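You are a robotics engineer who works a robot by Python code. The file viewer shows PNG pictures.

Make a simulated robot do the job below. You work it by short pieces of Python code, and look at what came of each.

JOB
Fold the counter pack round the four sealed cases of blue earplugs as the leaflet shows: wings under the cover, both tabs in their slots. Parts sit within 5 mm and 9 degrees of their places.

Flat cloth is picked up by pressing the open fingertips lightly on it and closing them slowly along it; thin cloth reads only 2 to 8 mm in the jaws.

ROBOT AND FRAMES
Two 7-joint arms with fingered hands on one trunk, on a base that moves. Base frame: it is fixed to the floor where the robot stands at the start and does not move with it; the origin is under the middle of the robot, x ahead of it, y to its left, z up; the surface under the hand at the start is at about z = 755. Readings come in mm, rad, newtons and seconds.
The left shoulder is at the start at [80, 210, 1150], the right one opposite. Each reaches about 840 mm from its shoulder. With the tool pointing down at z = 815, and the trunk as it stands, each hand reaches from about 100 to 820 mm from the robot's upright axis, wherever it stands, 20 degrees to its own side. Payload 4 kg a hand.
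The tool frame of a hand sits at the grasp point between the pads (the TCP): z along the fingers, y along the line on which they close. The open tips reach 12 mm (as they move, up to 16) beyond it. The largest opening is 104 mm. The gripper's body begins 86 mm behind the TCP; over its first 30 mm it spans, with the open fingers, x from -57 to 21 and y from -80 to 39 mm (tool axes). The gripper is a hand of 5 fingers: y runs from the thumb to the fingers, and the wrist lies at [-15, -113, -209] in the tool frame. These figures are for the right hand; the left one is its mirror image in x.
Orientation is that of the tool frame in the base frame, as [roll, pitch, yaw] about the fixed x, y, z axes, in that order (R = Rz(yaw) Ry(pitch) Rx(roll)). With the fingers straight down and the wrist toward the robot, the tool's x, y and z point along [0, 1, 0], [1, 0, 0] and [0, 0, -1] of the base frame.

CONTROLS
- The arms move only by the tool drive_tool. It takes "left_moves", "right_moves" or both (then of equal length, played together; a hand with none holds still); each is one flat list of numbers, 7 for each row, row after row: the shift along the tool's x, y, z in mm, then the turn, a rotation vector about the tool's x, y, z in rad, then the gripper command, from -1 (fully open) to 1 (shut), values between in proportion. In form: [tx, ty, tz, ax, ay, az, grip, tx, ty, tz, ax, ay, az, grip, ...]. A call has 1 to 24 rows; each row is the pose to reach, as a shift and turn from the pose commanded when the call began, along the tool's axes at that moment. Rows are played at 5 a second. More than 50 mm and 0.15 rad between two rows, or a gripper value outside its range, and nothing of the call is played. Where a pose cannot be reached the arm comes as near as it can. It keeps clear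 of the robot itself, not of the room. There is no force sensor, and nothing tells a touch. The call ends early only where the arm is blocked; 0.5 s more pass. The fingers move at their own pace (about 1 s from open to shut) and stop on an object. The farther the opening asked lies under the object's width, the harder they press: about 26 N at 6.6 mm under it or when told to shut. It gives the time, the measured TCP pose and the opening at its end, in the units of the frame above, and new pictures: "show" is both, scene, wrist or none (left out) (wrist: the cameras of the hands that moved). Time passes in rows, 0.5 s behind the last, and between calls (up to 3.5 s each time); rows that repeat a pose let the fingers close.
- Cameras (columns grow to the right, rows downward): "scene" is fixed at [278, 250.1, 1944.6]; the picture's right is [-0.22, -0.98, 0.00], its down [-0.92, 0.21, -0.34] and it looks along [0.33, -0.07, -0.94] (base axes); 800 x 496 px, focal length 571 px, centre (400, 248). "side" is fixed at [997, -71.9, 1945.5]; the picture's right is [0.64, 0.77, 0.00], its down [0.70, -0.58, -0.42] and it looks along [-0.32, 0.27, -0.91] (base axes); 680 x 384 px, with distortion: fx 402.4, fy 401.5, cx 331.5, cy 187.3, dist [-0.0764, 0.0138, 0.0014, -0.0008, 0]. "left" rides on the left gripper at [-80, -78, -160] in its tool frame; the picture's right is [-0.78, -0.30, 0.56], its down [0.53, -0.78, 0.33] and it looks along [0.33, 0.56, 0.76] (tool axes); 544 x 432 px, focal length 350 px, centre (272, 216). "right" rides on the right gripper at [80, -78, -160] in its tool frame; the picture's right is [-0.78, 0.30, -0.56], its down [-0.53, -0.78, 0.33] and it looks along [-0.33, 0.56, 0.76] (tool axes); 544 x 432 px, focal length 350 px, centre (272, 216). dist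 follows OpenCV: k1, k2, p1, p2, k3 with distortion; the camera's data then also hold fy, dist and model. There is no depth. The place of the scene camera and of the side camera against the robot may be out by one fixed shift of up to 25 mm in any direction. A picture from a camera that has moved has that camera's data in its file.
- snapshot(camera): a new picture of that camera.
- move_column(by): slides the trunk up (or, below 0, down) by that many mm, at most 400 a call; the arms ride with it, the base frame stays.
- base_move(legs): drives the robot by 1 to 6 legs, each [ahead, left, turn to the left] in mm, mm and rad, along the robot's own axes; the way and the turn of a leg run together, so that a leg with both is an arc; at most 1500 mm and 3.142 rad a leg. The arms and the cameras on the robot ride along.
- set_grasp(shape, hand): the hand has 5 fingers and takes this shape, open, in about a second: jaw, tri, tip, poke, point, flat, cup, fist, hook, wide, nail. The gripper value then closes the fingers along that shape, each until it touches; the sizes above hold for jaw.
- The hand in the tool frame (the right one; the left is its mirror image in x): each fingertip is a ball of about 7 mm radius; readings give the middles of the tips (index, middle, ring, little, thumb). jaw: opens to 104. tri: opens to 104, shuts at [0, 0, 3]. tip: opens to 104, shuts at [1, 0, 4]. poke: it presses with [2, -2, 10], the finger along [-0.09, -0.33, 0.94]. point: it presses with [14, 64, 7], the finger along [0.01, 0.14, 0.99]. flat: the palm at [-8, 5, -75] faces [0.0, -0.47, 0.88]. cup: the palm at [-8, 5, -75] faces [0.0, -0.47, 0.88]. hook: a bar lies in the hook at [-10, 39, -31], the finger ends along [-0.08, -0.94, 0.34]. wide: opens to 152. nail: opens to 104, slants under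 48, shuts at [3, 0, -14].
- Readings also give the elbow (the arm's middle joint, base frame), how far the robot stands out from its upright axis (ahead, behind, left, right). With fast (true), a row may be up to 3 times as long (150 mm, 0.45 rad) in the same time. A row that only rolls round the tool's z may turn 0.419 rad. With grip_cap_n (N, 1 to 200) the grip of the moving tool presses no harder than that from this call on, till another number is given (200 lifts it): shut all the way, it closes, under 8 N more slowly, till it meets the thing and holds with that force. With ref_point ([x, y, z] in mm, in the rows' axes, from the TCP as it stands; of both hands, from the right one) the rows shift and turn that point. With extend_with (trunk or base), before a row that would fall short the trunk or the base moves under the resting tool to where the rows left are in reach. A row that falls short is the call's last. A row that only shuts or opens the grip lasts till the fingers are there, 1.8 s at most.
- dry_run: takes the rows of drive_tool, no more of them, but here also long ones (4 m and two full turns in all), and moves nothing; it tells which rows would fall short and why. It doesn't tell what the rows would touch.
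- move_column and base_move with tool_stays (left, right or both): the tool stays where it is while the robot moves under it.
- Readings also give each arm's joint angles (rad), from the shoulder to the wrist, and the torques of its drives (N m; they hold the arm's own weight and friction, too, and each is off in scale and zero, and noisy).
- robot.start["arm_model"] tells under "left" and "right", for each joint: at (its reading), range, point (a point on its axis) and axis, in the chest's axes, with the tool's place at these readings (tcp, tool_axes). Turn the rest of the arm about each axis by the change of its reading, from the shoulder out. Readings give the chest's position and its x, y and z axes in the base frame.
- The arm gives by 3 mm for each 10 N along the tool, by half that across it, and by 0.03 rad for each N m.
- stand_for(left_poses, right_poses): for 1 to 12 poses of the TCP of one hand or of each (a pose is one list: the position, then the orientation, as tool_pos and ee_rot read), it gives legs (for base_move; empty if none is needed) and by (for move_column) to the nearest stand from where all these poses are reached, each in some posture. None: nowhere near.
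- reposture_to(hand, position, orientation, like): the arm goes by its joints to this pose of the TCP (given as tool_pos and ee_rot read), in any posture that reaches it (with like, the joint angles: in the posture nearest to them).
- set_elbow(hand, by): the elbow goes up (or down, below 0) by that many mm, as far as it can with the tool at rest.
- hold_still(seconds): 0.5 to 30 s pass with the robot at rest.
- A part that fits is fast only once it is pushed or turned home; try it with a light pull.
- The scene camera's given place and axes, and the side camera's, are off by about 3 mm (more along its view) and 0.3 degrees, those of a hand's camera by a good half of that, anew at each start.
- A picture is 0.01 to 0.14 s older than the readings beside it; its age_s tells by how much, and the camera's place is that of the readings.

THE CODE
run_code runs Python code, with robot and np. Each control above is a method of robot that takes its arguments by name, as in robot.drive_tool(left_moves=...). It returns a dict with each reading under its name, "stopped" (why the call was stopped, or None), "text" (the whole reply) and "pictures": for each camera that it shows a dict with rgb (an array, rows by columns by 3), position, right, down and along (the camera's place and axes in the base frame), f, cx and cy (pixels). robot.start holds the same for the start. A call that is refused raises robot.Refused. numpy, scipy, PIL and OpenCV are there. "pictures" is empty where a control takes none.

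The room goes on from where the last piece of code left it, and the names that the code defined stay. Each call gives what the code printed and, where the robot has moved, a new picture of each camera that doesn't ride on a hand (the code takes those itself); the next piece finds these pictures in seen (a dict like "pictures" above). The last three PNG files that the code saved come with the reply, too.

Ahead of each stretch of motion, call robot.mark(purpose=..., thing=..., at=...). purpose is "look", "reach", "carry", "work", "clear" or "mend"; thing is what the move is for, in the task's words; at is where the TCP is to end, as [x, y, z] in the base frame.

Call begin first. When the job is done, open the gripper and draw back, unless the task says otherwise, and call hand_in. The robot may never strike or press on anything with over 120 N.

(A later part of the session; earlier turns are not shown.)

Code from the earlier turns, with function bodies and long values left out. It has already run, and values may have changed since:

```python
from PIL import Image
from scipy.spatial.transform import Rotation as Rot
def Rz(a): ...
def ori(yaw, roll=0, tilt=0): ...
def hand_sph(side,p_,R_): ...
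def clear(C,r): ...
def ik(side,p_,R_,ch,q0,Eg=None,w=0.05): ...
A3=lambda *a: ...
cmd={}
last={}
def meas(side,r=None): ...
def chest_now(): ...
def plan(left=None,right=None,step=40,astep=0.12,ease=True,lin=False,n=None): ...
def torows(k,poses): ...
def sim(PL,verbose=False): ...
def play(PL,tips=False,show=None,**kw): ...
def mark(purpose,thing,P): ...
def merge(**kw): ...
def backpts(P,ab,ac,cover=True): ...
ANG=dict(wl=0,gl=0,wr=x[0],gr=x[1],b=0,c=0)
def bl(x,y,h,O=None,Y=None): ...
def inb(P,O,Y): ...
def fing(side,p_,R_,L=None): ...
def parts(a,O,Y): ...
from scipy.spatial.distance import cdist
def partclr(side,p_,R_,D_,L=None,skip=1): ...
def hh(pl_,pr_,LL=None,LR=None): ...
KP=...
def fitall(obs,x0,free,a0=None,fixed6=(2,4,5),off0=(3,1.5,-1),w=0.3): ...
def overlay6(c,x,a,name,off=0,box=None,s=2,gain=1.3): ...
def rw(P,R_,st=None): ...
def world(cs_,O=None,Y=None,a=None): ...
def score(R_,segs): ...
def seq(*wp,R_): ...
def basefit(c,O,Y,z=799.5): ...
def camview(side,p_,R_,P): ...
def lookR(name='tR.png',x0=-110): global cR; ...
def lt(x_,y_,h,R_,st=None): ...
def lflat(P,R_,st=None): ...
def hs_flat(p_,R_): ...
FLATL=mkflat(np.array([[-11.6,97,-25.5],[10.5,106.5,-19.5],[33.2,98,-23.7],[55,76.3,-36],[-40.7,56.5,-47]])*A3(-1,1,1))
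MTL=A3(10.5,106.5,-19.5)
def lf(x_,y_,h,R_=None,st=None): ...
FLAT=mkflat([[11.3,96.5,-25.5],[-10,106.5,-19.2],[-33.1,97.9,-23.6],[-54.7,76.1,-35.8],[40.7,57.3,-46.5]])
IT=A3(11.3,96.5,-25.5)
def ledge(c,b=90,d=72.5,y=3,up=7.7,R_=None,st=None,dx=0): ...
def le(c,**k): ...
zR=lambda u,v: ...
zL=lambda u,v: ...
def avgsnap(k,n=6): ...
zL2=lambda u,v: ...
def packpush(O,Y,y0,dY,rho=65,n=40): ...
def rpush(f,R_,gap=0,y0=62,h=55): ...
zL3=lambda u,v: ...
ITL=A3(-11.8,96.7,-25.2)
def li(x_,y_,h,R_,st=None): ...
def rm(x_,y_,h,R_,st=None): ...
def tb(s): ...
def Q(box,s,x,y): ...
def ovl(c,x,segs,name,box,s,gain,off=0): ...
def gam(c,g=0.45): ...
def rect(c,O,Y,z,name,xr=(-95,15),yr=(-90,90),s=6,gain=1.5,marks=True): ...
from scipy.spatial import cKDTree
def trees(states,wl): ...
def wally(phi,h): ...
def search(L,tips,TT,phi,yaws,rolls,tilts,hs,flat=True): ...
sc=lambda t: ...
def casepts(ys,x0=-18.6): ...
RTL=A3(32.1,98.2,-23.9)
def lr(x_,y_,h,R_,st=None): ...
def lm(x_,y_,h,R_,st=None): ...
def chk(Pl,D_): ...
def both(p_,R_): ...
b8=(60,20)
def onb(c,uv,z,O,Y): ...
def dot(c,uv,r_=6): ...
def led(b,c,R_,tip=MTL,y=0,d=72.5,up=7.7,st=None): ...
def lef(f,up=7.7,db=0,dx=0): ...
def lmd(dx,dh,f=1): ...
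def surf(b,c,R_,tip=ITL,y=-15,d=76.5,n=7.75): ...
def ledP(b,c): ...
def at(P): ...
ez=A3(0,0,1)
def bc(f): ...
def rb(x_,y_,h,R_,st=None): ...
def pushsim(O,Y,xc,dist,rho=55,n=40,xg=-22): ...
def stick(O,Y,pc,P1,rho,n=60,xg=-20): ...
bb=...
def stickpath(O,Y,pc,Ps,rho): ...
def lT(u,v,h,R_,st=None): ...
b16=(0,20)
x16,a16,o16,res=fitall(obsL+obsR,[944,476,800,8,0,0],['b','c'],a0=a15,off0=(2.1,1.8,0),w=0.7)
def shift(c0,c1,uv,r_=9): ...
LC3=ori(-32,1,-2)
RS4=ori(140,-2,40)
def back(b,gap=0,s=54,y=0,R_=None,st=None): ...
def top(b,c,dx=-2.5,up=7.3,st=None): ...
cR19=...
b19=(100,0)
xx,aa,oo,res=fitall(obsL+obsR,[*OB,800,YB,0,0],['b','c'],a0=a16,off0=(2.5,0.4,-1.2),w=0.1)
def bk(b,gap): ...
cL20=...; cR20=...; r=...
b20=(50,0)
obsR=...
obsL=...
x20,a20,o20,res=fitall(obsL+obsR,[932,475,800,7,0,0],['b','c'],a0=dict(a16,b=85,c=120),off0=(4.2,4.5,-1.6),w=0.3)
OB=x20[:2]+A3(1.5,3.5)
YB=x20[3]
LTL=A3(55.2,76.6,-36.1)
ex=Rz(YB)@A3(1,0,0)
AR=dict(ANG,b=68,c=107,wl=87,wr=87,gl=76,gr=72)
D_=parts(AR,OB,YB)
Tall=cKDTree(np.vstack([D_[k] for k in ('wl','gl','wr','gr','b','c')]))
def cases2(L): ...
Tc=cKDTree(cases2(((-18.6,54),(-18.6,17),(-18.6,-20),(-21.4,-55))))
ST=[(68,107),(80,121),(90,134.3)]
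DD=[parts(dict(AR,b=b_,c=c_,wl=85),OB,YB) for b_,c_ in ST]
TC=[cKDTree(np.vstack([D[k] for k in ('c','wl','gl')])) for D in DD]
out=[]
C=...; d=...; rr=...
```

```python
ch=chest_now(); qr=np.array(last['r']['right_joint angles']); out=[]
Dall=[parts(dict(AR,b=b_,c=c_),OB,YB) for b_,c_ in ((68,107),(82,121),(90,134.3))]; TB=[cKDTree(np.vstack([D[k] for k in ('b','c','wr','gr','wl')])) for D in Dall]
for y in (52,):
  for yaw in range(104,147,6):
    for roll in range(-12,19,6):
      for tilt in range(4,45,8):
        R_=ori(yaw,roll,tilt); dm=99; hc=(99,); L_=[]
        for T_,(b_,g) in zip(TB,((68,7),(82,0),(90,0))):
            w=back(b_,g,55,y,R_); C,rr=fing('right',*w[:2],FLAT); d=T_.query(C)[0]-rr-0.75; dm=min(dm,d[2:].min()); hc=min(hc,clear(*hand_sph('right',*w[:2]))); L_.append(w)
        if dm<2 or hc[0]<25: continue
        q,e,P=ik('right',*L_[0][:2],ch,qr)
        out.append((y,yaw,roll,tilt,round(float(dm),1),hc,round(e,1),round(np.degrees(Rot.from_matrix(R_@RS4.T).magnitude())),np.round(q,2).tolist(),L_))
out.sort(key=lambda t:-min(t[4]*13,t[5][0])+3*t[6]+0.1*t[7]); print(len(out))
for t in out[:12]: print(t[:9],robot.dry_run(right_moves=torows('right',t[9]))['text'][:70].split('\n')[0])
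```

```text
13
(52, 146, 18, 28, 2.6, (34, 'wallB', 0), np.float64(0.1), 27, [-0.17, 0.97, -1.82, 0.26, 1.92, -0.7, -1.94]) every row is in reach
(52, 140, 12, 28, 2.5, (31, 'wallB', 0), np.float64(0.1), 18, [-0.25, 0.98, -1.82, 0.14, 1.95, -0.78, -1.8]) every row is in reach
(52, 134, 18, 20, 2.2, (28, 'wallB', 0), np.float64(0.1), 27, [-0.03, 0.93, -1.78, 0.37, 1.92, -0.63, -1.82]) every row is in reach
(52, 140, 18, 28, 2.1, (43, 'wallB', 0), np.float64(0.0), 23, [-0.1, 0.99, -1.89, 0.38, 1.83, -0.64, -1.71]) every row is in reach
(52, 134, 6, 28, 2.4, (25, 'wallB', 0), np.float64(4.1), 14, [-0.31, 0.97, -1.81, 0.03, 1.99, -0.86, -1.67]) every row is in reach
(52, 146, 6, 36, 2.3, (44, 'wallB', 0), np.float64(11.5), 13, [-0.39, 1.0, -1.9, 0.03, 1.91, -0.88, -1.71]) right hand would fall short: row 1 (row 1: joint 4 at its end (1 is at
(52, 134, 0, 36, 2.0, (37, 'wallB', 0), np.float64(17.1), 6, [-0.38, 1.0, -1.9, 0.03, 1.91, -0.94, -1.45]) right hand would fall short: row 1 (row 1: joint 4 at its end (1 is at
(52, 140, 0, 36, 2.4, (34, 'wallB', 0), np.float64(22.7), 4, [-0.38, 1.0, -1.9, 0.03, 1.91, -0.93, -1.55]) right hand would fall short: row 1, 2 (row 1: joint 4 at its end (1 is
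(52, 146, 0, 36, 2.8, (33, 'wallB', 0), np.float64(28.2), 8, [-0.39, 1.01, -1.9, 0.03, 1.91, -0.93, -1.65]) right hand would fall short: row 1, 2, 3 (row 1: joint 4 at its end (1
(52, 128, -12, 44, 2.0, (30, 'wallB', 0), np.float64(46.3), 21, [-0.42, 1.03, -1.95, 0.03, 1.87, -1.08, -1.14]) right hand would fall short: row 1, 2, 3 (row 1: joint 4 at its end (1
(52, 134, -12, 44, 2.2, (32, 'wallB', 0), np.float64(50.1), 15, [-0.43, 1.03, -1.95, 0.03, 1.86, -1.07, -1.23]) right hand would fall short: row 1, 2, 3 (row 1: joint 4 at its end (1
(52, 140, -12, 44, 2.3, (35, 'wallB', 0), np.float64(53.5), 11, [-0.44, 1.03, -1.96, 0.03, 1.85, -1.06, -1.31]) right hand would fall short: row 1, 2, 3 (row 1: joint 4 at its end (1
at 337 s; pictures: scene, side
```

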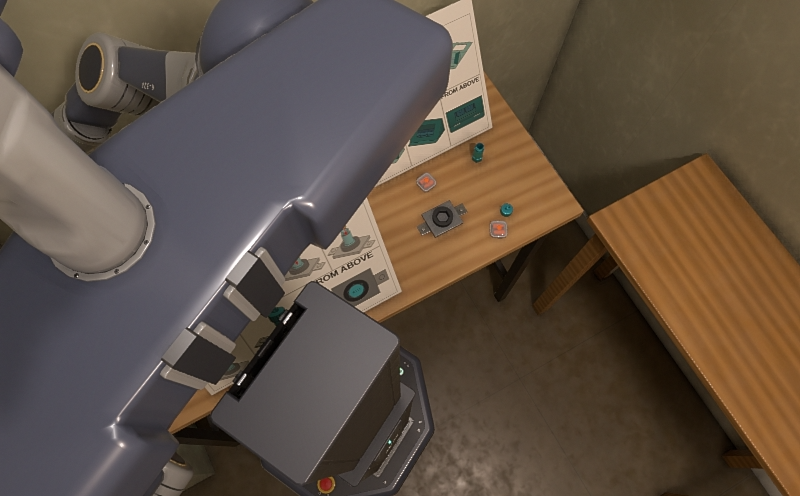

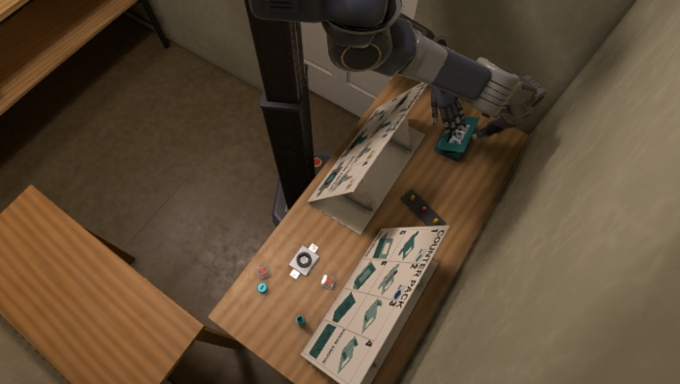

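```python
Tc=cKDTree(cases2(((-19.5,54),(-18.4,17),(-18.6,-20),(-21.4,-55)))); out=[]
for yl,hl in ((38,10.5),(39.5,10.5),(38,12),(39.5,12),(41,11)):
  for yaw in range(-30,-7,2):
    for roll in range(-6,16,2):
        for tilt in range(-18,16,4):
            R_=ori(yaw,roll,tilt); dt=99; da=99; dk=99
            for xr_ in (-42.5,-47,-52):
                p_=bl(xr_,yl,hl)-R_@RTL; C,rr=fing('left',p_,R_,FLATL); da=min(da,(Tall.query(C)[0]-rr-0.75).min())
                if xr_==-42.5: dk=np.delete(Tc.query(C)[0]-rr,[28,29]).min(); dt=(C[:,2]-rr-800).min(); bb=both(p_,R_)
            out.append((yl,hl,yaw,roll,tilt,round(float(dt),1),round(float(dk),1),round(float(da),1),bb))
for yl in (38,39.5,41):
    o_=[t for t in out if t[0]==yl]; o_.sort(key=lambda t:-min(t[5]*14,t[6]*15+22,t[7]*10+22,*t[8])); [print('c1',t) for t in o_[:5]]
print(KP['lnear'](AR),KP['lnear'](dict(AR,gl=72)))
```

```text
c1 (38, 10.5, -16, 0, -18, 1.9, -0.9, -1.6, [5, 86])
c1 (38, 10.5, -18, -2, -18, 1.2, -0.3, -1.8, [7, 83])
c1 (38, 10.5, -16, 2, -18, 2.6, -0.8, -1.8, [10, 80])
c1 (38, 10.5, -14, 4, -18, 3.2, -1.3, -1.6, [8, 82])
c1 (38, 10.5, -20, -4, -18, 0.5, 0.2, -2.0, [10, 81])
c1 (39.5, 10.5, -18, -6, -18, -0.2, -1.1, -2.4, [-2, 94])
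c1 (39.5, 10.5, -16, -2, -18, 1.2, -1.1, -2.5, [1, 91])
c1 (39.5, 10.5, -14, 2, -18, 2.6, -1.6, -2.5, [4, 87])
c1 (39.5, 10.5, -18, -4, -18, 0.5, -0.7, -2.6, [3, 88])
c1 (39.5, 10.5, -16, -4, -18, 0.5, -1.4, -2.3, [-4, 97])
c1 (41, 11, -14, -4, -18, 1.0, -2.0, -3.2, [-10, 104])
c1 (41, 11, -16, -6, -18, 0.3, -1.8, -3.4, [-8, 102])
c1 (41, 11, -14, -2, -18, 1.7, -2.0, -3.4, [-5, 98])
c1 (41, 11, -16, -4, -18, 1.0, -1.3, -3.5, [-3, 95])
c1 (41, 11, -14, 0, -18, 2.4, -1.8, -3.5, [0, 92])
[-52.7  47.9  17.7] [-54.1  48.6  19. ]
at 337 s; pictures: none, as the robot has not moved
```

```python
Tc=cKDTree(cases2(((-19.5,56),(-18,17),(-18.6,-20),(-21.4,-55)))); out=[]
for yl,hl in ((36,10.5),(36,12)):
  for yaw in range(-32,-13,2):
    for roll in range(-4,18,2):
        for tilt in range(-22,10,4):
            R_=ori(yaw,roll,tilt); dt=99; da=99; dk=99
            for xr_ in (-40,-45,-50):
                p_=bl(xr_,yl,hl)-R_@RTL; C,rr=fing('left',p_,R_,FLATL); da=min(da,(Tall.query(C)[0]-rr-0.75).min())
                if xr_==-40: dk=np.delete(Tc.query(C)[0]-rr,[28,29]).min(); dt=(C[:,2]-rr-800).min(); bb=both(p_,R_)
            out.append((yl,hl,yaw,roll,tilt,round(float(dt),1),round(float(dk),1),round(float(da),1),bb))
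out.sort(key=lambda t:-min(t[5]*14,t[6]*15+35,t[7]*10+35,*t[8])); [print('c1',t) for t in out[:10]]
LN4=ori(-37,11,-12); RS5=ori(142,17,28)
m0=cmd['left'][0]+LC3@MTL; off=m0-ledP(86.6,122.8); print(Rz(-YB)@off)
def at3(P): return (P-LC3@MTL,LC3,-1.0)
P1=[at3(ledP(86.6-18.6*f,122.8-16.5*f)+off) for f in (0.1,0.35,0.68,1.0)]; Lr=ledP(68,106.3)
P1+=[at3(Lr+8*ex+9*ez),at3(Lr-4*ex+15*ez)]
cs=cmd['left']; cmd['left']=P1[-1][:2]
P2=plan(left=[lm(-76,-8,84,ori(-33,3,-4),22),lm(-92,-20,64,ori(-35,6,-7),24),lr(-78,-16,28,ori(-37,10,-11),24),lr(-68,-18,13,LN4,14),lr(-63,-18,11,LN4,6)],ease=True)['left']; cmd['left']=cs
Pl=P1+P2
Pr=plan(right=[back(72,7,st=9),back(68,9,y=25,R_=ori(141,7,34),st=14),back(68,7,55,52,RS5,10)],n=9)['right']
PL=merge(left=(0,Pl),right=(0,Pr)); D_=parts(AR,OB,YB); D_.pop('base'); D_['cases']=cases2(((-27.6,53.7),(-33,16.5),(-32.6,-20),(-21.4,-55))); z=[]
for l,q in zip(PL['left'],PL['right']):
    pl_=partclr('left',l[0],l[1],D_,FLATL,0); pr_=partclr('right',q[0],q[1],D_,FLAT,0)
    z.append((min([v[0] for v in pl_.values()]+[15]),min([v[0] for v in pr_.values()]+[15]),hh(l,q,FLATL,FLAT)[0],clear(*hs_flat(*l[:2]))[0],clear(*hand_sph('right',*q[:2]))[0])); print(np.round(inb(l[0]+l[1]@MTL,OB,YB)),round((l[0]+l[1]@MTL)[2]-800),pl_,np.round(inb(q[0]+q[1]@IT,OB,YB)),pr_,z[-1][2:])
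sim(PL); print(robot.dry_run(**{k+'_moves':torows(k,v) for k,v in PL.items()})['text'][:150])
```

```text
c1 (36, 12, -20, 8, 6, 2.8, -0.3, -1.8, [19, 69])
c1 (36, 12, -18, 10, 6, 3.6, -1.2, -1.7, [17, 69])
c1 (36, 12, -22, 4, 6, 1.3, 0.8, -1.7, [16, 75])
c1 (36, 12, -22, 6, 6, 2.0, 0.6, -1.9, [21, 69])
c1 (36, 12, -18, 8, 2, 3.4, -1.2, -1.9, [17, 71])
c1 (36, 12, -22, 2, 2, 1.1, 0.6, -1.9, [18, 75])
c1 (36, 12, -20, 2, -2, 1.6, -0.5, -2.0, [15, 78])
c1 (36, 12, -20, 4, 2, 1.8, -0.3, -1.8, [15, 76])
c1 (36, 12, -20, 6, 2, 2.6, -0.4, -2.0, [19, 70])
c1 (36, 12, -24, 4, 6, 1.3, 1.6, -2.1, [23, 69])
[11.4 -2.9  1.1]
[-48.  -3.] 33 {'gl': (9, 42), 'c': (-3, 47), 'cases': (9, 14)} [24. -2.] {'b': (-4, 1), 'c': (-4, 1)} (56, 46, 50)
[-47.  -3.] 42 {'gl': (15, 42), 'c': (-7, 34)} [30. -1.] {'b': (2, 2), 'c': (2, 2)} (59, 48, 44)
[-43.  -3.] 55 {'c': (-6, 17)} [33.  5.] {'b': (6, 2), 'c': (6, 2)} (58, 50, 41)
[-37.  -3.] 67 {'c': (0, 0)} [35. 16.] {'b': (8, 2), 'c': (8, 2)} (54, 51, 39)
[-40.   0.] 75 {'c': (7, 15)} [36. 26.] {'b': (9, 2), 'c': (9, 2)} (57, 52, 38)
[-52.   0.] 81 {'c': (8, 14)} [36. 34.] {'b': (10, 2), 'c': (10, 2)} (69, 53, 37)
[-69.  -5.] 83 {'c': (10, 14)} [36. 42.] {'b': (9, 2), 'c': (9, 2)} (82, 52, 36)
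[-85. -14.] 79 {'c': (12, 28)} [35. 48.] {'b': (8, 2), 'c': (8, 2)} (95, 49, 37)
[-93. -23.] 57 {'c': (12, 42)} [34. 52.] {'b': (7, 2), 'c': (7, 2)} (103, 43, 38)
[-89. -35.] 36 {} [34. 52.] {'b': (7, 2), 'c': (7, 2)} (105, 40, 38)
[-82. -39.] 21 {} [34. 52.] {'b': (7, 2), 'c': (7, 2)} (102, 38, 38)
[-76. -40.] 14 {'cases': (9, 28)} [34. 52.] {'b': (7, 2), 'c': (7, 2)} (98, 36, 38)
[-72. -40.] 13 {'gr': (14, 14), 'cases': (5, 28)} [34. 52.] {'b': (7, 2), 'c': (7, 2)} (95, 36, 38)
sim left 13 rows arm (37, 'wallL', 13, 12) hand (36, 'wallL', 0, 11) err 0.0 elbow [ 521.9  465.  1150. ] [-0.25, 0.13, 0.57, 0.66, 0.94, -1.1, -2.0]
sim right 13 rows arm (38, 'wallB', 13, 6) hand (36, 'wallB', 0, 6) err 0.0 elbow [ 912.5  235.2 1288.2] [-0.14, 0.98, -1.87, 0.31, 1.89, -0.68, -1.79]
every row is in reach
left fingertips at the last pose, as now bent (base frame): [[697.0, 632.0, 820.0], [714.0, 648.0, 808.0], [717.0, 671.0, 812.0]
at 337 s; pictures: scene, side
```

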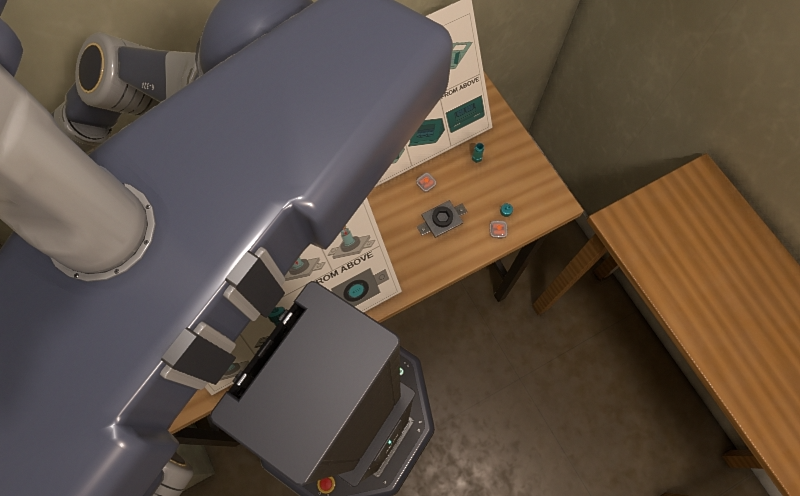

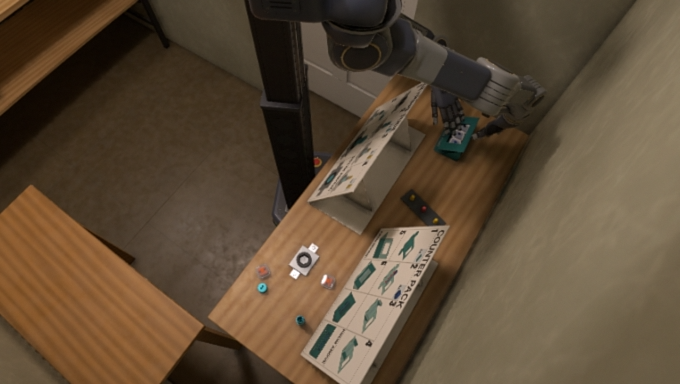

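```python
P1=[at3(ledP(86.6-18.6*f,122.8-16.5*f)+off) for f in (0.07,0.26,0.5,0.76,1.0)]+[at3(Lr+8*ex+9*ez),at3(Lr-3*ex+15*ez),at3(Lr-14*ex+17*ez)]
Pr=plan(right=[back(72,7,st=9),back(68,9,y=25,R_=ori(141,7,34),st=14),back(68,7,55,52,RS5,10)],n=8)['right']
PL=merge(left=(0,P1),right=(0,Pr)); t=robot.dry_run(**{k+'_moves':torows(k,v) for k,v in PL.items()})['text']; print(t[:30])
if t.startswith('every'):
    mark('mend','cover of the counter pack',P1[-1][0])
    r=play(PL); print(tb('left'),tb('right'))
    cL21=avgsnap('left',4); cR21=avgsnap('right',4); a21=dict(AR,b=68.3,c=107.5)
    overlay6(gam(cL21,0.6),x20,a21,'L21o.png',o20,(60,20,380,300),3.6,1.2); overlay6(gam(cR21,0.6),x20,a21,'R21o.png',0,(20,0,440,290),2.8,1.2)
```

```text
every row is in reach
left fin
["left joints allow a turn about the tool's z of: [2.269, -2.967]", "right joints allow a turn about the tool's z of: [0.349, -0.175]"]
t 338.8 chest [ 529.4  248.5 1449.8] hd 28.2
left [774.3 519.5 859.7] dev [-0.2  1.8 -0.4] [ 0.  -0.1 -0.1] gap 96.0 elbow [ 434.6  455.3 1155.8] clr (55, 'wallL', 13) (52, 'wallL', 0) q [-0.41, -0.17, 0.41, 1.35, 0.81, -0.99, -1.43]
right [1048.1  488.5  872.6] dev [0.3 1.4 0.4] [ 0.1 -0.3 -0.1] gap 0.2 elbow [ 913.1  230.  1287.6] clr (43, 'wallB', 13) (39, 'wallB', 0) q [-0.13, 0.98, -1.85, 0.34, 1.83, -0.67, -1.76]
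[[-84.4, -10.0, 86.6], [-62.2, 2.4, 82.8], [-55.3, 25.3, 87.5], [-61.2, 57.4, 98.8], [-134.5, -8.2, 109.2]] [[34.6, 53.2, 45.1], [44.6, 76.4, 41.3], [59.7, 89.3, 54.9], [80.7, 94.2, 82.0], [32.6, 8.5, 74.0]]
at 339 s; pictures: scene, side, L21o.png, R21o.png
```

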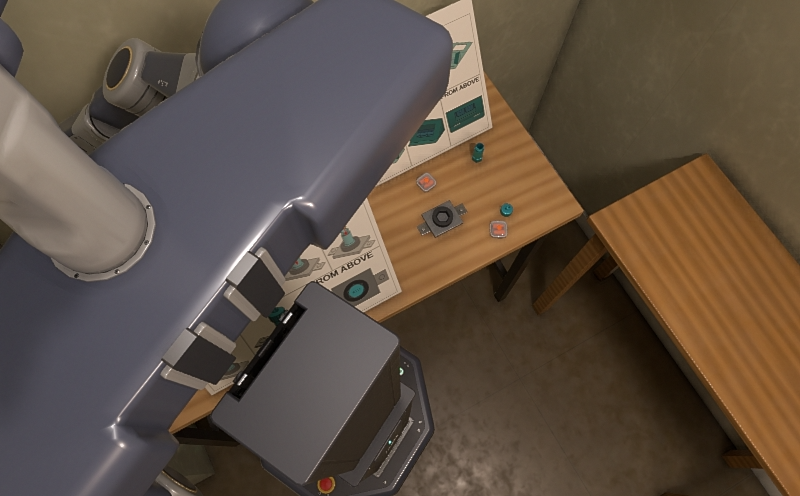

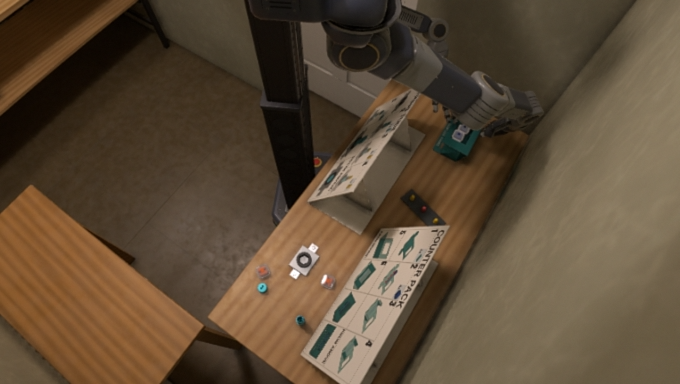

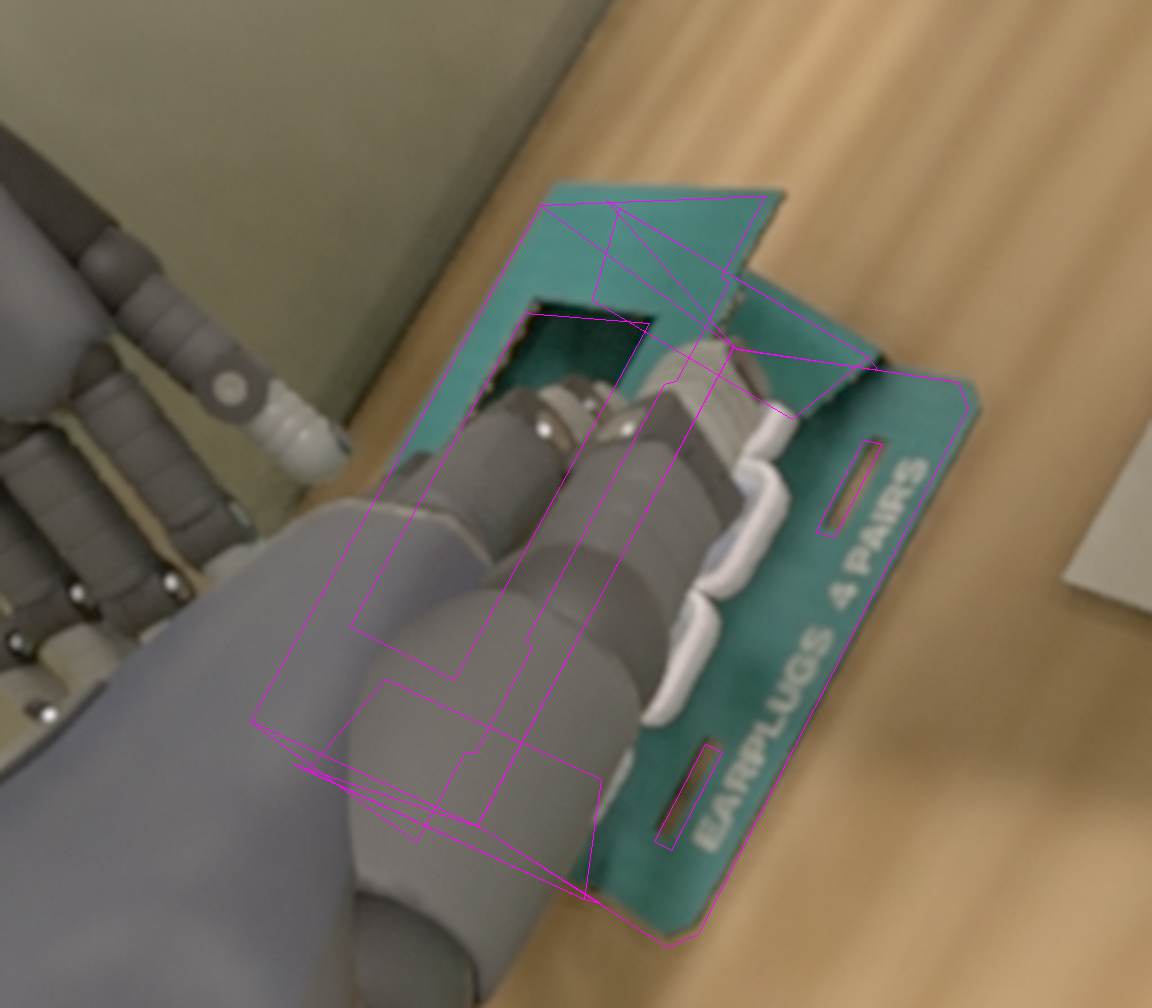

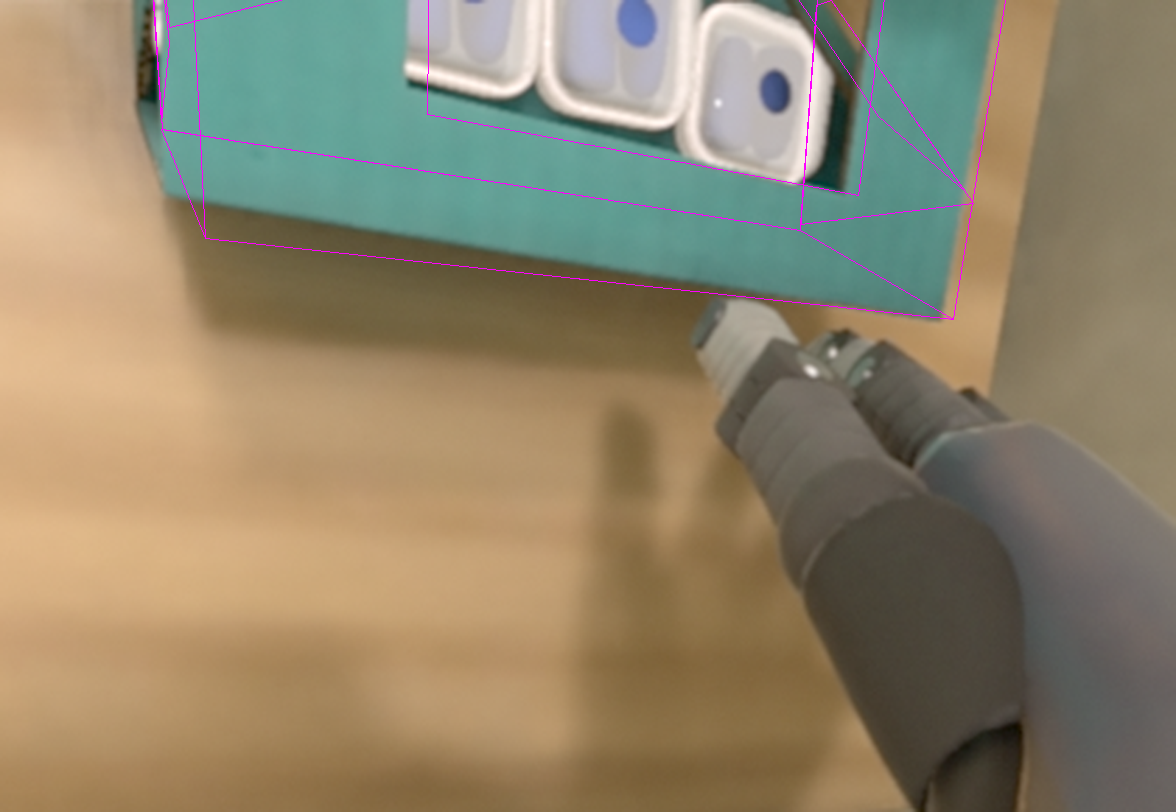

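```python
b21=(20,0)
obsR=[('R',cR21,k,Q(b21,2.8,*v)) for k,v in dict(tR=(165,196),tL=(942,321),wnR=(405,84),wnL=(843,192),hR=(136,100)).items()]
obsL=[('L',cL21,k,Q(b8,3.6,*v)) for k,v in dict(tR=(555,183),cR=(786,191),wnR=(536,299),wfR=(657,318),bFR2=(972,378),bFR1=(981,408),bFL1=(694,922),bFL2=(666,937),sRfr=(889,438),sLfl=(671,843),sLbl=(654,836)).items()]
x21,a21,o21,res=fitall(obsL+obsR,[931,473,800,5,0,0],['b','c'],a0=AR,off0=(2,4,-2),w=0.2); print(x21,a21,o21,res)
print(fitall(obsL+obsR,[931,473,800,5,0,0],['b','c'],a0=AR,fixed6=(),off0=(2,4,-2),w=0.2))
for uv in ((775,91),(637,20)): print(onb(cR21,Q(b21,2.8,*uv),817,x21[:2],x21[3]))
rect(cL21,x21[:2]+o21[:2],x21[3],810+o21[2],'rc21L.png',gain=1.2); rect(cR21,x21[:2],x21[3],817,'rc21.png',xr=(-55,15),yr=(-50,70),s=9,gain=1.0)
```

```text
[929.4 469.  800.    3.    0.    0. ] {'wl': 87, 'gl': 76, 'wr': 87, 'gr': 72, 'b': 68.8, 'c': 107.7} [ 2.5  4.1 -1.7] [1.2 0.6 0.7 1.8 0.2 0.8 1.3 1.  1.1 0.6 1.3 1.  1.6 1.2 0.6 0.4]
(array([929.8, 468.6, 801.2,   2.9,  -0.2,  -1. ]), {'wl': 87, 'gl': 76, 'wr': 87, 'gr': 72, 'b': 68.0, 'c': 108.2}, array([ 2.5,  4.2, -2.3]), array([0.7, 0.8, 0.6, 1.6, 0.3, 0.6, 1.3, 0.6, 1.1, 0.5, 1.4, 0.8, 0.9, 0.9, 0.9, 0.3]))
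[-27.1  54.5]
[-32.7  17.4]
at 339 s; pictures: rc21L.png, rc21.png
```

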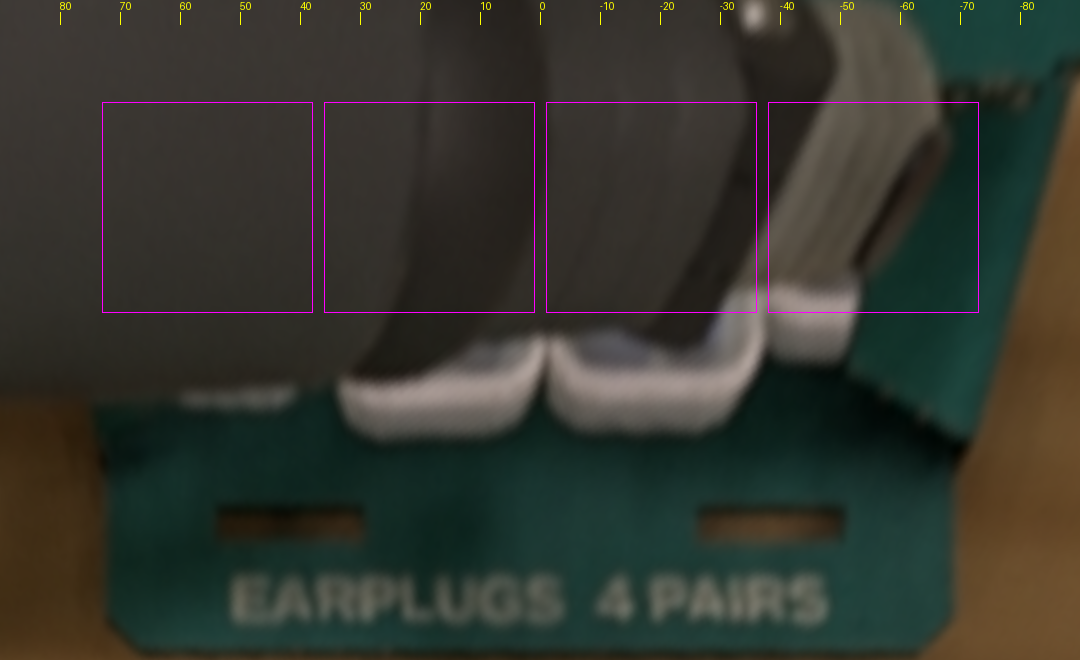

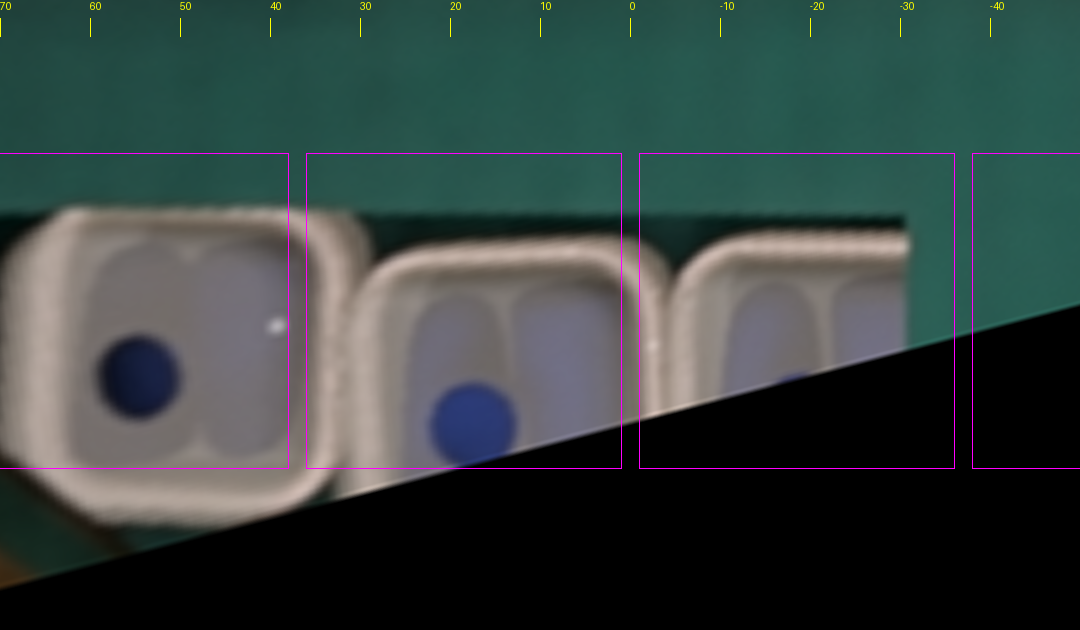

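```python
OB=A3(929.8,471); YB=3.0; ex=Rz(YB)@A3(1,0,0); ANG.update(AR); LN4=ori(-39,11,-12)
P2=plan(left=[lm(-80,-6,83,ori(-34,3,-4),20),lm(-94,-20,62,ori(-36,6,-7),24),lr(-79,-17,28,ori(-39,10,-11),24),lr(-68,-18.5,13,LN4,14),lr(-61,-18.5,11,LN4,7)],ease=False)['left']
P3=[lr(x_,-18.5,10.8,LN4) for x_ in (-57,-53,-49,-45.8,-43.6,-42.5,-42.3)]
D_=parts(AR,OB,YB); D_.pop('base'); D_['cases']=cases2(((-27.1,54.5),(-32.7,17.4),(-32,-19),(-20,-54))); chk(P2,D_)
C,rr=fing('left',*P3[-1][:2],FLATL); print([np.round(np.r_[inb(C[i],OB,YB),C[i,2]-800],1).tolist() for i in (0,14,28,42)]); D_.pop('cases'); chk(P3[-1:],D_)
Pl=P2+P3; sim({'left':Pl}); t=robot.dry_run(left_moves=torows('left',Pl))['text']; print(t[:30])
zz=[min([v[0] for k,v in partclr('left',w[0],w[1],D_,FLATL,0).items()]+[15]) for w in P2]
if t.startswith('every') and min(clear(*hs_flat(*w[:2]))[0] for w in Pl)>24 and min(zz)>=6:
    mark('mend','cases of blue earplugs',Pl[-1][0])
    r=play({'left':Pl}); print(tb('left'))
    cL22=avgsnap('left',4); cR22=avgsnap('right',4)
    overlay6(gam(cL22,0.6),x21,a21,'L22o.png',o21,(0,20,320,280),3.6,1.2); overlay6(gam(cR22,0.6),x21,a21,'R22o.png',0,(20,0,440,200),2.8,1.2)
    rect(cL22,x21[:2]+o21[:2],x21[3],817+o21[2],'rc22L.png',gain=1.2)
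```

```text
[-79.  -5.  83.] {'c': (14, 28)} (49, 'wallL', 0) 93
[-91. -16.  70.] {'c': (13, 28)} (46, 'wallL', 0) 103
[-95. -25.  52.] {} (40, 'wallL', 0) 109
[-90. -36.  34.] {} (37, 'wallL', 0) 107
[-83. -40.  22.] {} (35, 'wallL', 0) 106
[-76. -40.  14.] {'cases': (10, 28)} (33, 'wallL', 0) 101
[-70. -40.  13.] {'gr': (12, 14), 'cases': (4, 28)} (33, 'wallL', 0) 96
[[-73.2, -48.0, 20.2], [-51.0, -40.3, 12.3], [-41.7, -17.7, 10.4], [-42.8, 15.3, 13.6]]
[-51. -40.  12.] {'gl': (12, 46), 'gr': (4, 14)} (32, 'wallL', 0) 80
sim left 14 rows arm (34, 'wallL', 13, 7) hand (32, 'wallL', 0, 9) err 0.0 elbow [ 545.6  472.4 1152.7] [-0.22, 0.21, 0.57, 0.57, 0.87, -1.1, -2.02]
every row is in reach
left fin
["left joints allow a turn about the tool's z of: [0.524, -0.873]"]
t 341.7 chest [ 529.8  248.6 1449.8] hd 28.2
left [794.5 480.8 775.1] dev [0.5 0.3 1.7] [-0.  -0.   0.1] gap 96.0 elbow [ 545.   471.5 1152.6] clr (34, 'wallL', 13) (32, 'wallL', 0) q [-0.23, 0.2, 0.58, 0.59, 0.87, -1.1, -2.01]
[[-73.3, -48.0, 19.8], [-50.0, -39.2, 13.8], [-40.7, -16.5, 13.1], [-43.4, 17.8, 16.1], [-123.2, -35.9, 39.5]]
at 342 s; pictures: scene, side, L22o.png, R22o.png, rc22L.png
```

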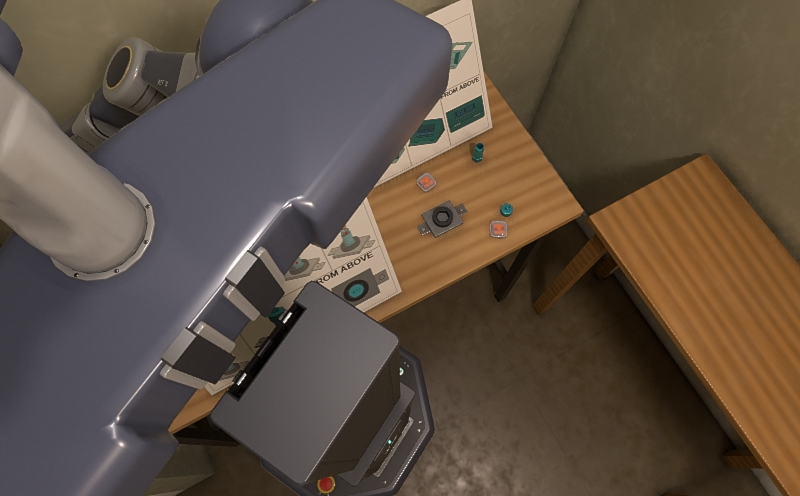

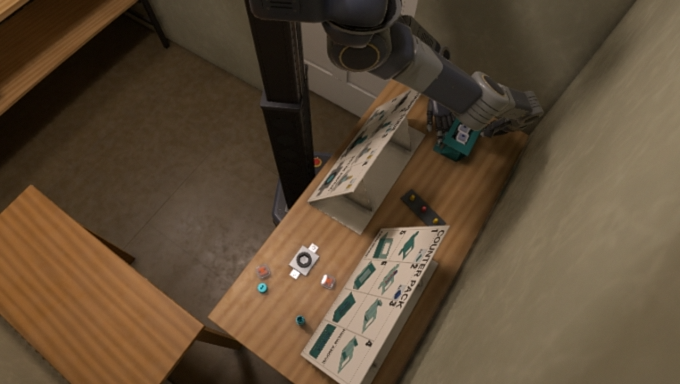

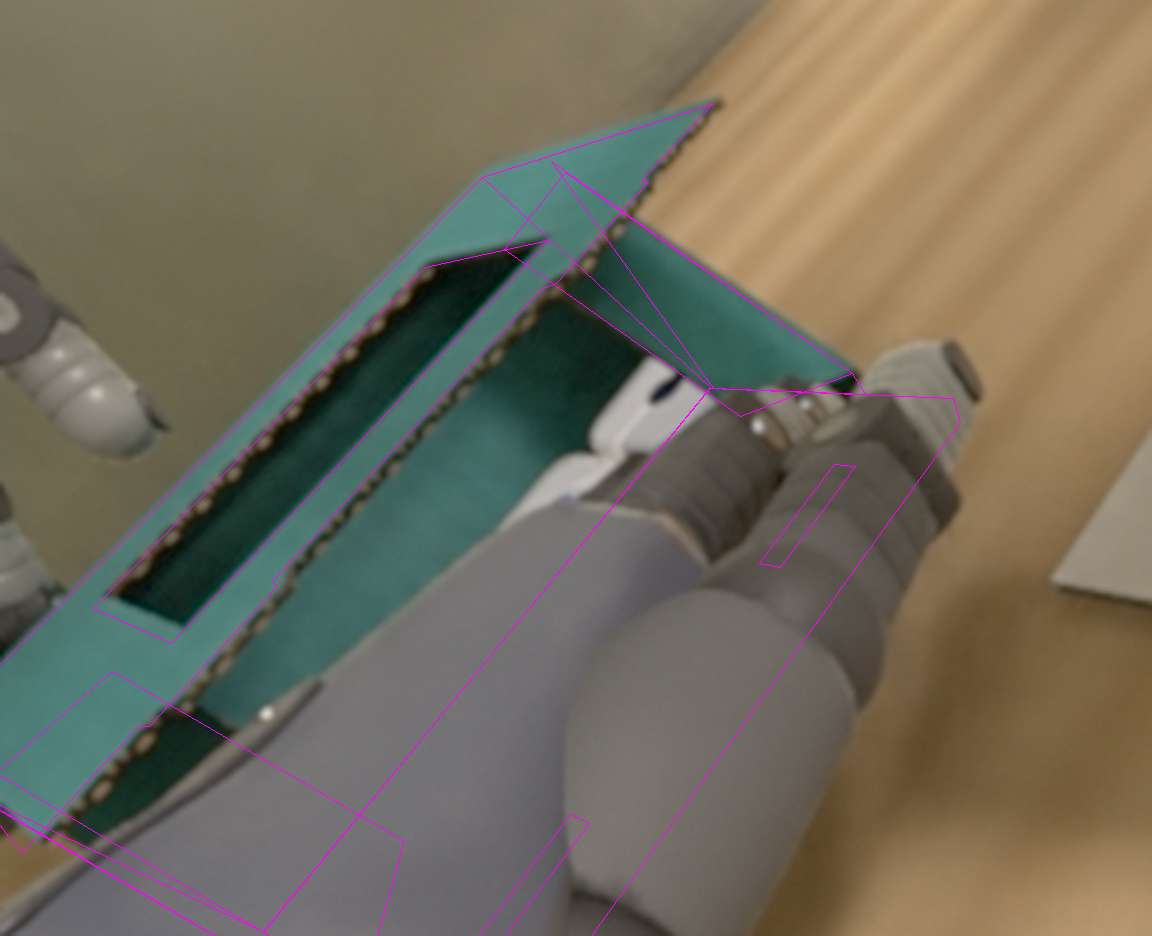

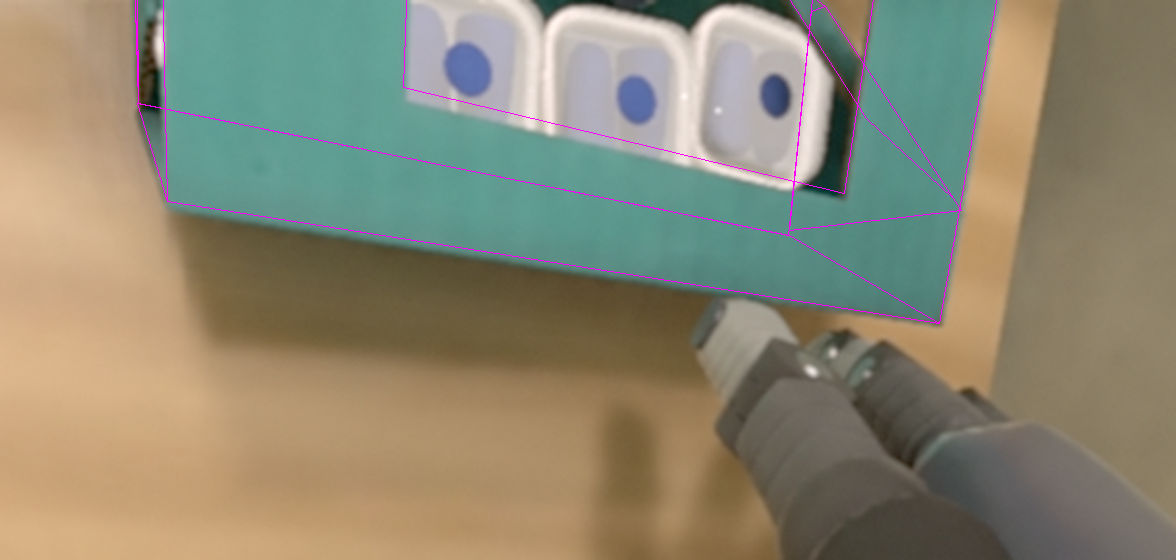

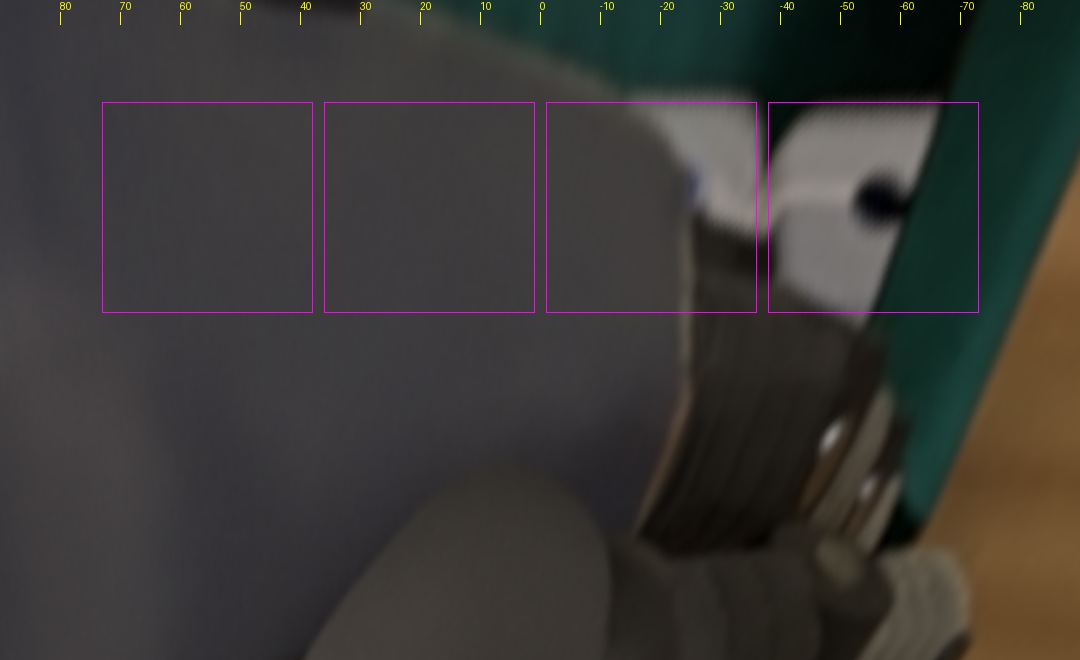

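```python
obsR=[('R',cR22,k,Q(b21,2.8,*v)) for k,v in dict(tR=(168,208),tL=(943,324),wnR=(406,98),wnL=(845,196),hR=(138,107)).items()]
obsL=[('L',cL22,k,Q(b16,3.6,*v)) for k,v in dict(tR=(486,169),cR=(718,97),wnR=(427,266),wfR=(547,237),wnL=(107,594),wfL=(186,626)).items()]
x22,a22,o22,res=fitall(obsL+obsR,[930,469,800,3,0,0],['b','c'],a0=AR,off0=(2.5,3,-1.7),w=0.3); print(x22,a22,o22,res)
for uv in ((776,95),(637,99),(468,69)): print(onb(cR22,Q(b21,2.8,*uv),817,x22[:2],x22[3]))
OB=x22[:2]+A3(0.3,1.5); YB=x22[3]; ex=Rz(YB)@A3(1,0,0)
D_=parts(AR,OB,YB); Tall=cKDTree(np.vstack([D_[k] for k in ('wl','gl','wr','gr','b','c')]))
Tc=cKDTree(cases2(((-19.5,56),(-17,17.5),(-17,-19),(-20,-55)))); out=[]
for yl,hl in ((36,9),(36,10.5),(36,12),(37.5,9),(37.5,10.5)):
  for yaw in range(-34,-15,2):
    for roll in range(-4,18,2):
        for tilt in range(-26,10,4):
            R_=ori(yaw,roll,tilt); da=(99,)
            for xr_ in (-40,-45,-50):
                p_=bl(xr_,yl,hl)-R_@RTL; C,rr=fing('left',p_,R_,FLATL); d=Tall.query(C)[0]-rr-0.75; da=min(da,(round(float(d.min()),1),int(d.argmin()),xr_))
                if xr_==-40: dk=np.delete(Tc.query(C)[0]-rr,[28,29]).min(); dt=np.delete(C[:,2]-rr-800,28).min(); bb=both(p_,R_)
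            out.append((yl,hl,yaw,roll,tilt,round(float(dt),1),round(float(dk),1),da,bb))
o_=[t for t in out if t[5]>=0.8 and t[6]>=-0.5 and min(t[8])>=20]; o_.sort(key=lambda t:-t[7][0]); [print('c1',t) for t in o_[:12]]
```

```text
[929.7 469.1 800.    3.2   0.    0. ] {'wl': 87, 'gl': 76, 'wr': 87, 'gr': 72, 'b': 68.5, 'c': 108.1} [ 5.   1.1 -2.1] [1.1 1.1 1.9 2.3 0.7 0.2 1.1 1.7 2.  0.3 0.5]
[-26.9  54.5]
[-18.3  18.4]
[-15.7 -19. ]
c1 (36, 12, -22, 8, 6, 2.8, 0.7, (-1.8, 30, -40), [21, 67])
c1 (36, 12, -24, 2, 2, 1.1, 1.6, (-1.9, 31, -40), [21, 73])
c1 (36, 12, -20, 8, 2, 3.4, -0.2, (-1.9, 31, -40), [20, 68])
c1 (36, 12, -24, 6, 6, 2.0, 1.6, (-2.0, 30, -40), [23, 67])
c1 (36, 12, -26, 4, 6, 1.3, 2.6, (-2.1, 31, -40), [26, 67])
c1 (36, 12, -22, 6, 2, 2.6, 0.6, (-2.1, 31, -40), [23, 68])
c1 (36, 12, -20, 6, -2, 3.2, -0.4, (-2.1, 31, -40), [21, 70])
c1 (36, 12, -20, 12, 6, 4.3, -0.1, (-2.1, 42, -40), [24, 61])
c1 (36, 12, -24, 0, -2, 0.9, 1.3, (-2.2, 31, -40), [21, 74])
c1 (36, 12, -24, 4, 2, 1.8, 1.5, (-2.2, 31, -40), [25, 67])
c1 (36, 12, -24, 8, 6, 2.8, 1.5, (-2.2, 42, -40), [28, 61])
c1 (36, 12, -20, 10, 2, 4.1, -0.2, (-2.2, 31, -40), [25, 62])
at 342 s; pictures: none, as the robot has not moved
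```

```python
import inspect, linecache
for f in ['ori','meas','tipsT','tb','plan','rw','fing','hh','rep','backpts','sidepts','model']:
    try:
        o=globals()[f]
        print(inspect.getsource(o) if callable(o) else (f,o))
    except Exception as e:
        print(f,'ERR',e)
ks=sorted([k for k in linecache.cache if k.startswith('code')],key=lambda s:int(s[4:]) if s[4:].isdigit() else 0)
print(ks[-8:])
print(AR,OB,YB,ITL,MTL,RTL,LTL)
cL=avgsnap('left'); cR=avgsnap('right')
Image.fromarray(np.clip(cL['rgb']*1.4,0,255).astype(np.uint8)).resize((1088,864),Image.LANCZOS).save('L.png')
Image.fromarray(np.clip(cR['rgb']*1.4,0,255).astype(np.uint8)).resize((1088,864),Image.LANCZOS).save('R.png')
```

```text
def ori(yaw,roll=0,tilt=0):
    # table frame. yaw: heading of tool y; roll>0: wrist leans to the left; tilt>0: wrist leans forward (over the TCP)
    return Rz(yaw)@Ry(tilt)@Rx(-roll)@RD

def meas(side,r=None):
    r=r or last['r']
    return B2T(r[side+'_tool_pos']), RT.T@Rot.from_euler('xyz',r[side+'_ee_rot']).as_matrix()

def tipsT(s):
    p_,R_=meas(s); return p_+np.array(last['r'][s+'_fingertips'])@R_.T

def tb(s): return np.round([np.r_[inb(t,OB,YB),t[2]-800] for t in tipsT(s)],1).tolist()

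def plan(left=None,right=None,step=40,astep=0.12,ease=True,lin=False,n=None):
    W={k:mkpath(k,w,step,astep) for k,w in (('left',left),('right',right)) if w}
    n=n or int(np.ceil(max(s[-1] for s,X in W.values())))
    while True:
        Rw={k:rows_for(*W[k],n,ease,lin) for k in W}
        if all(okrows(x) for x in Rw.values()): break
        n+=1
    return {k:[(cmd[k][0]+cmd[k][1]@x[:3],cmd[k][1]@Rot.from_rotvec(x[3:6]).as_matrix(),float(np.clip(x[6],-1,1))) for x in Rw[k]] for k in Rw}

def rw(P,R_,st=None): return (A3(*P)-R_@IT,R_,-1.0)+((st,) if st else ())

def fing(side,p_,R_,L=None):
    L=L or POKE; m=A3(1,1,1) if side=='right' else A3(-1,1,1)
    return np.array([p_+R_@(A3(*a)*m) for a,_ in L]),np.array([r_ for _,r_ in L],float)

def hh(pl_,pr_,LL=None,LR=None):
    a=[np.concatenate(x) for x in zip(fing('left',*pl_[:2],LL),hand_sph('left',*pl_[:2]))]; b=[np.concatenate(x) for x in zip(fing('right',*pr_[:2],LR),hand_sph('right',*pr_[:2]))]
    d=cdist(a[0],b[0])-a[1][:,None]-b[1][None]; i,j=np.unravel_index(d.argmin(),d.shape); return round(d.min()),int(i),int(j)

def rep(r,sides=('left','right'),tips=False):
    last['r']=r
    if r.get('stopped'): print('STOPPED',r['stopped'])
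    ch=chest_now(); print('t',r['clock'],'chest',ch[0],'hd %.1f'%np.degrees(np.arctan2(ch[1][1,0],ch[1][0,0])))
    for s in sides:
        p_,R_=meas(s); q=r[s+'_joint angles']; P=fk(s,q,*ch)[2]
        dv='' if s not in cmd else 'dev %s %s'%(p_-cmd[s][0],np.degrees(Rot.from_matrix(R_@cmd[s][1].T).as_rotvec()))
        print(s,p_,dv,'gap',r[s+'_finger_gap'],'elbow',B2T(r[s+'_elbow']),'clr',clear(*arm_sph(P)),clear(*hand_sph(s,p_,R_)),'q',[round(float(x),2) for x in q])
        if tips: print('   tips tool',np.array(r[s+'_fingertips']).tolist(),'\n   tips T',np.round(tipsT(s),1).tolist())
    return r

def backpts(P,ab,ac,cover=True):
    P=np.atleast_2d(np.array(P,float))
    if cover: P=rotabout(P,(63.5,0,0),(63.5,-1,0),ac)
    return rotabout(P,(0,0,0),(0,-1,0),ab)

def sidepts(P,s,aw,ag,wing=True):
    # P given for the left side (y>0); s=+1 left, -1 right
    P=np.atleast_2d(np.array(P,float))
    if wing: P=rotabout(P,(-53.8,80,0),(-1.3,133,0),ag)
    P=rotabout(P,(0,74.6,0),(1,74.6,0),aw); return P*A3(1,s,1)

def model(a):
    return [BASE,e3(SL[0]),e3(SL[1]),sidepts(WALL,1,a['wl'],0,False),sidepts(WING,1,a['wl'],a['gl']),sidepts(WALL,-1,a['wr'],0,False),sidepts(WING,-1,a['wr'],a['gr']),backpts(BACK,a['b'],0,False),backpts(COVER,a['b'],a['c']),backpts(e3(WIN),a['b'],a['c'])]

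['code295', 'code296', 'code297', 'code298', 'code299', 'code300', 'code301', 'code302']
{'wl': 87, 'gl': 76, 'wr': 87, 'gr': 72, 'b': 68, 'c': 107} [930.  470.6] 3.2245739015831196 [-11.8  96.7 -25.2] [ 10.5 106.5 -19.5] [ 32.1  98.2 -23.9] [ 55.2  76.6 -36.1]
at 342 s; pictures: L.png, R.png
```

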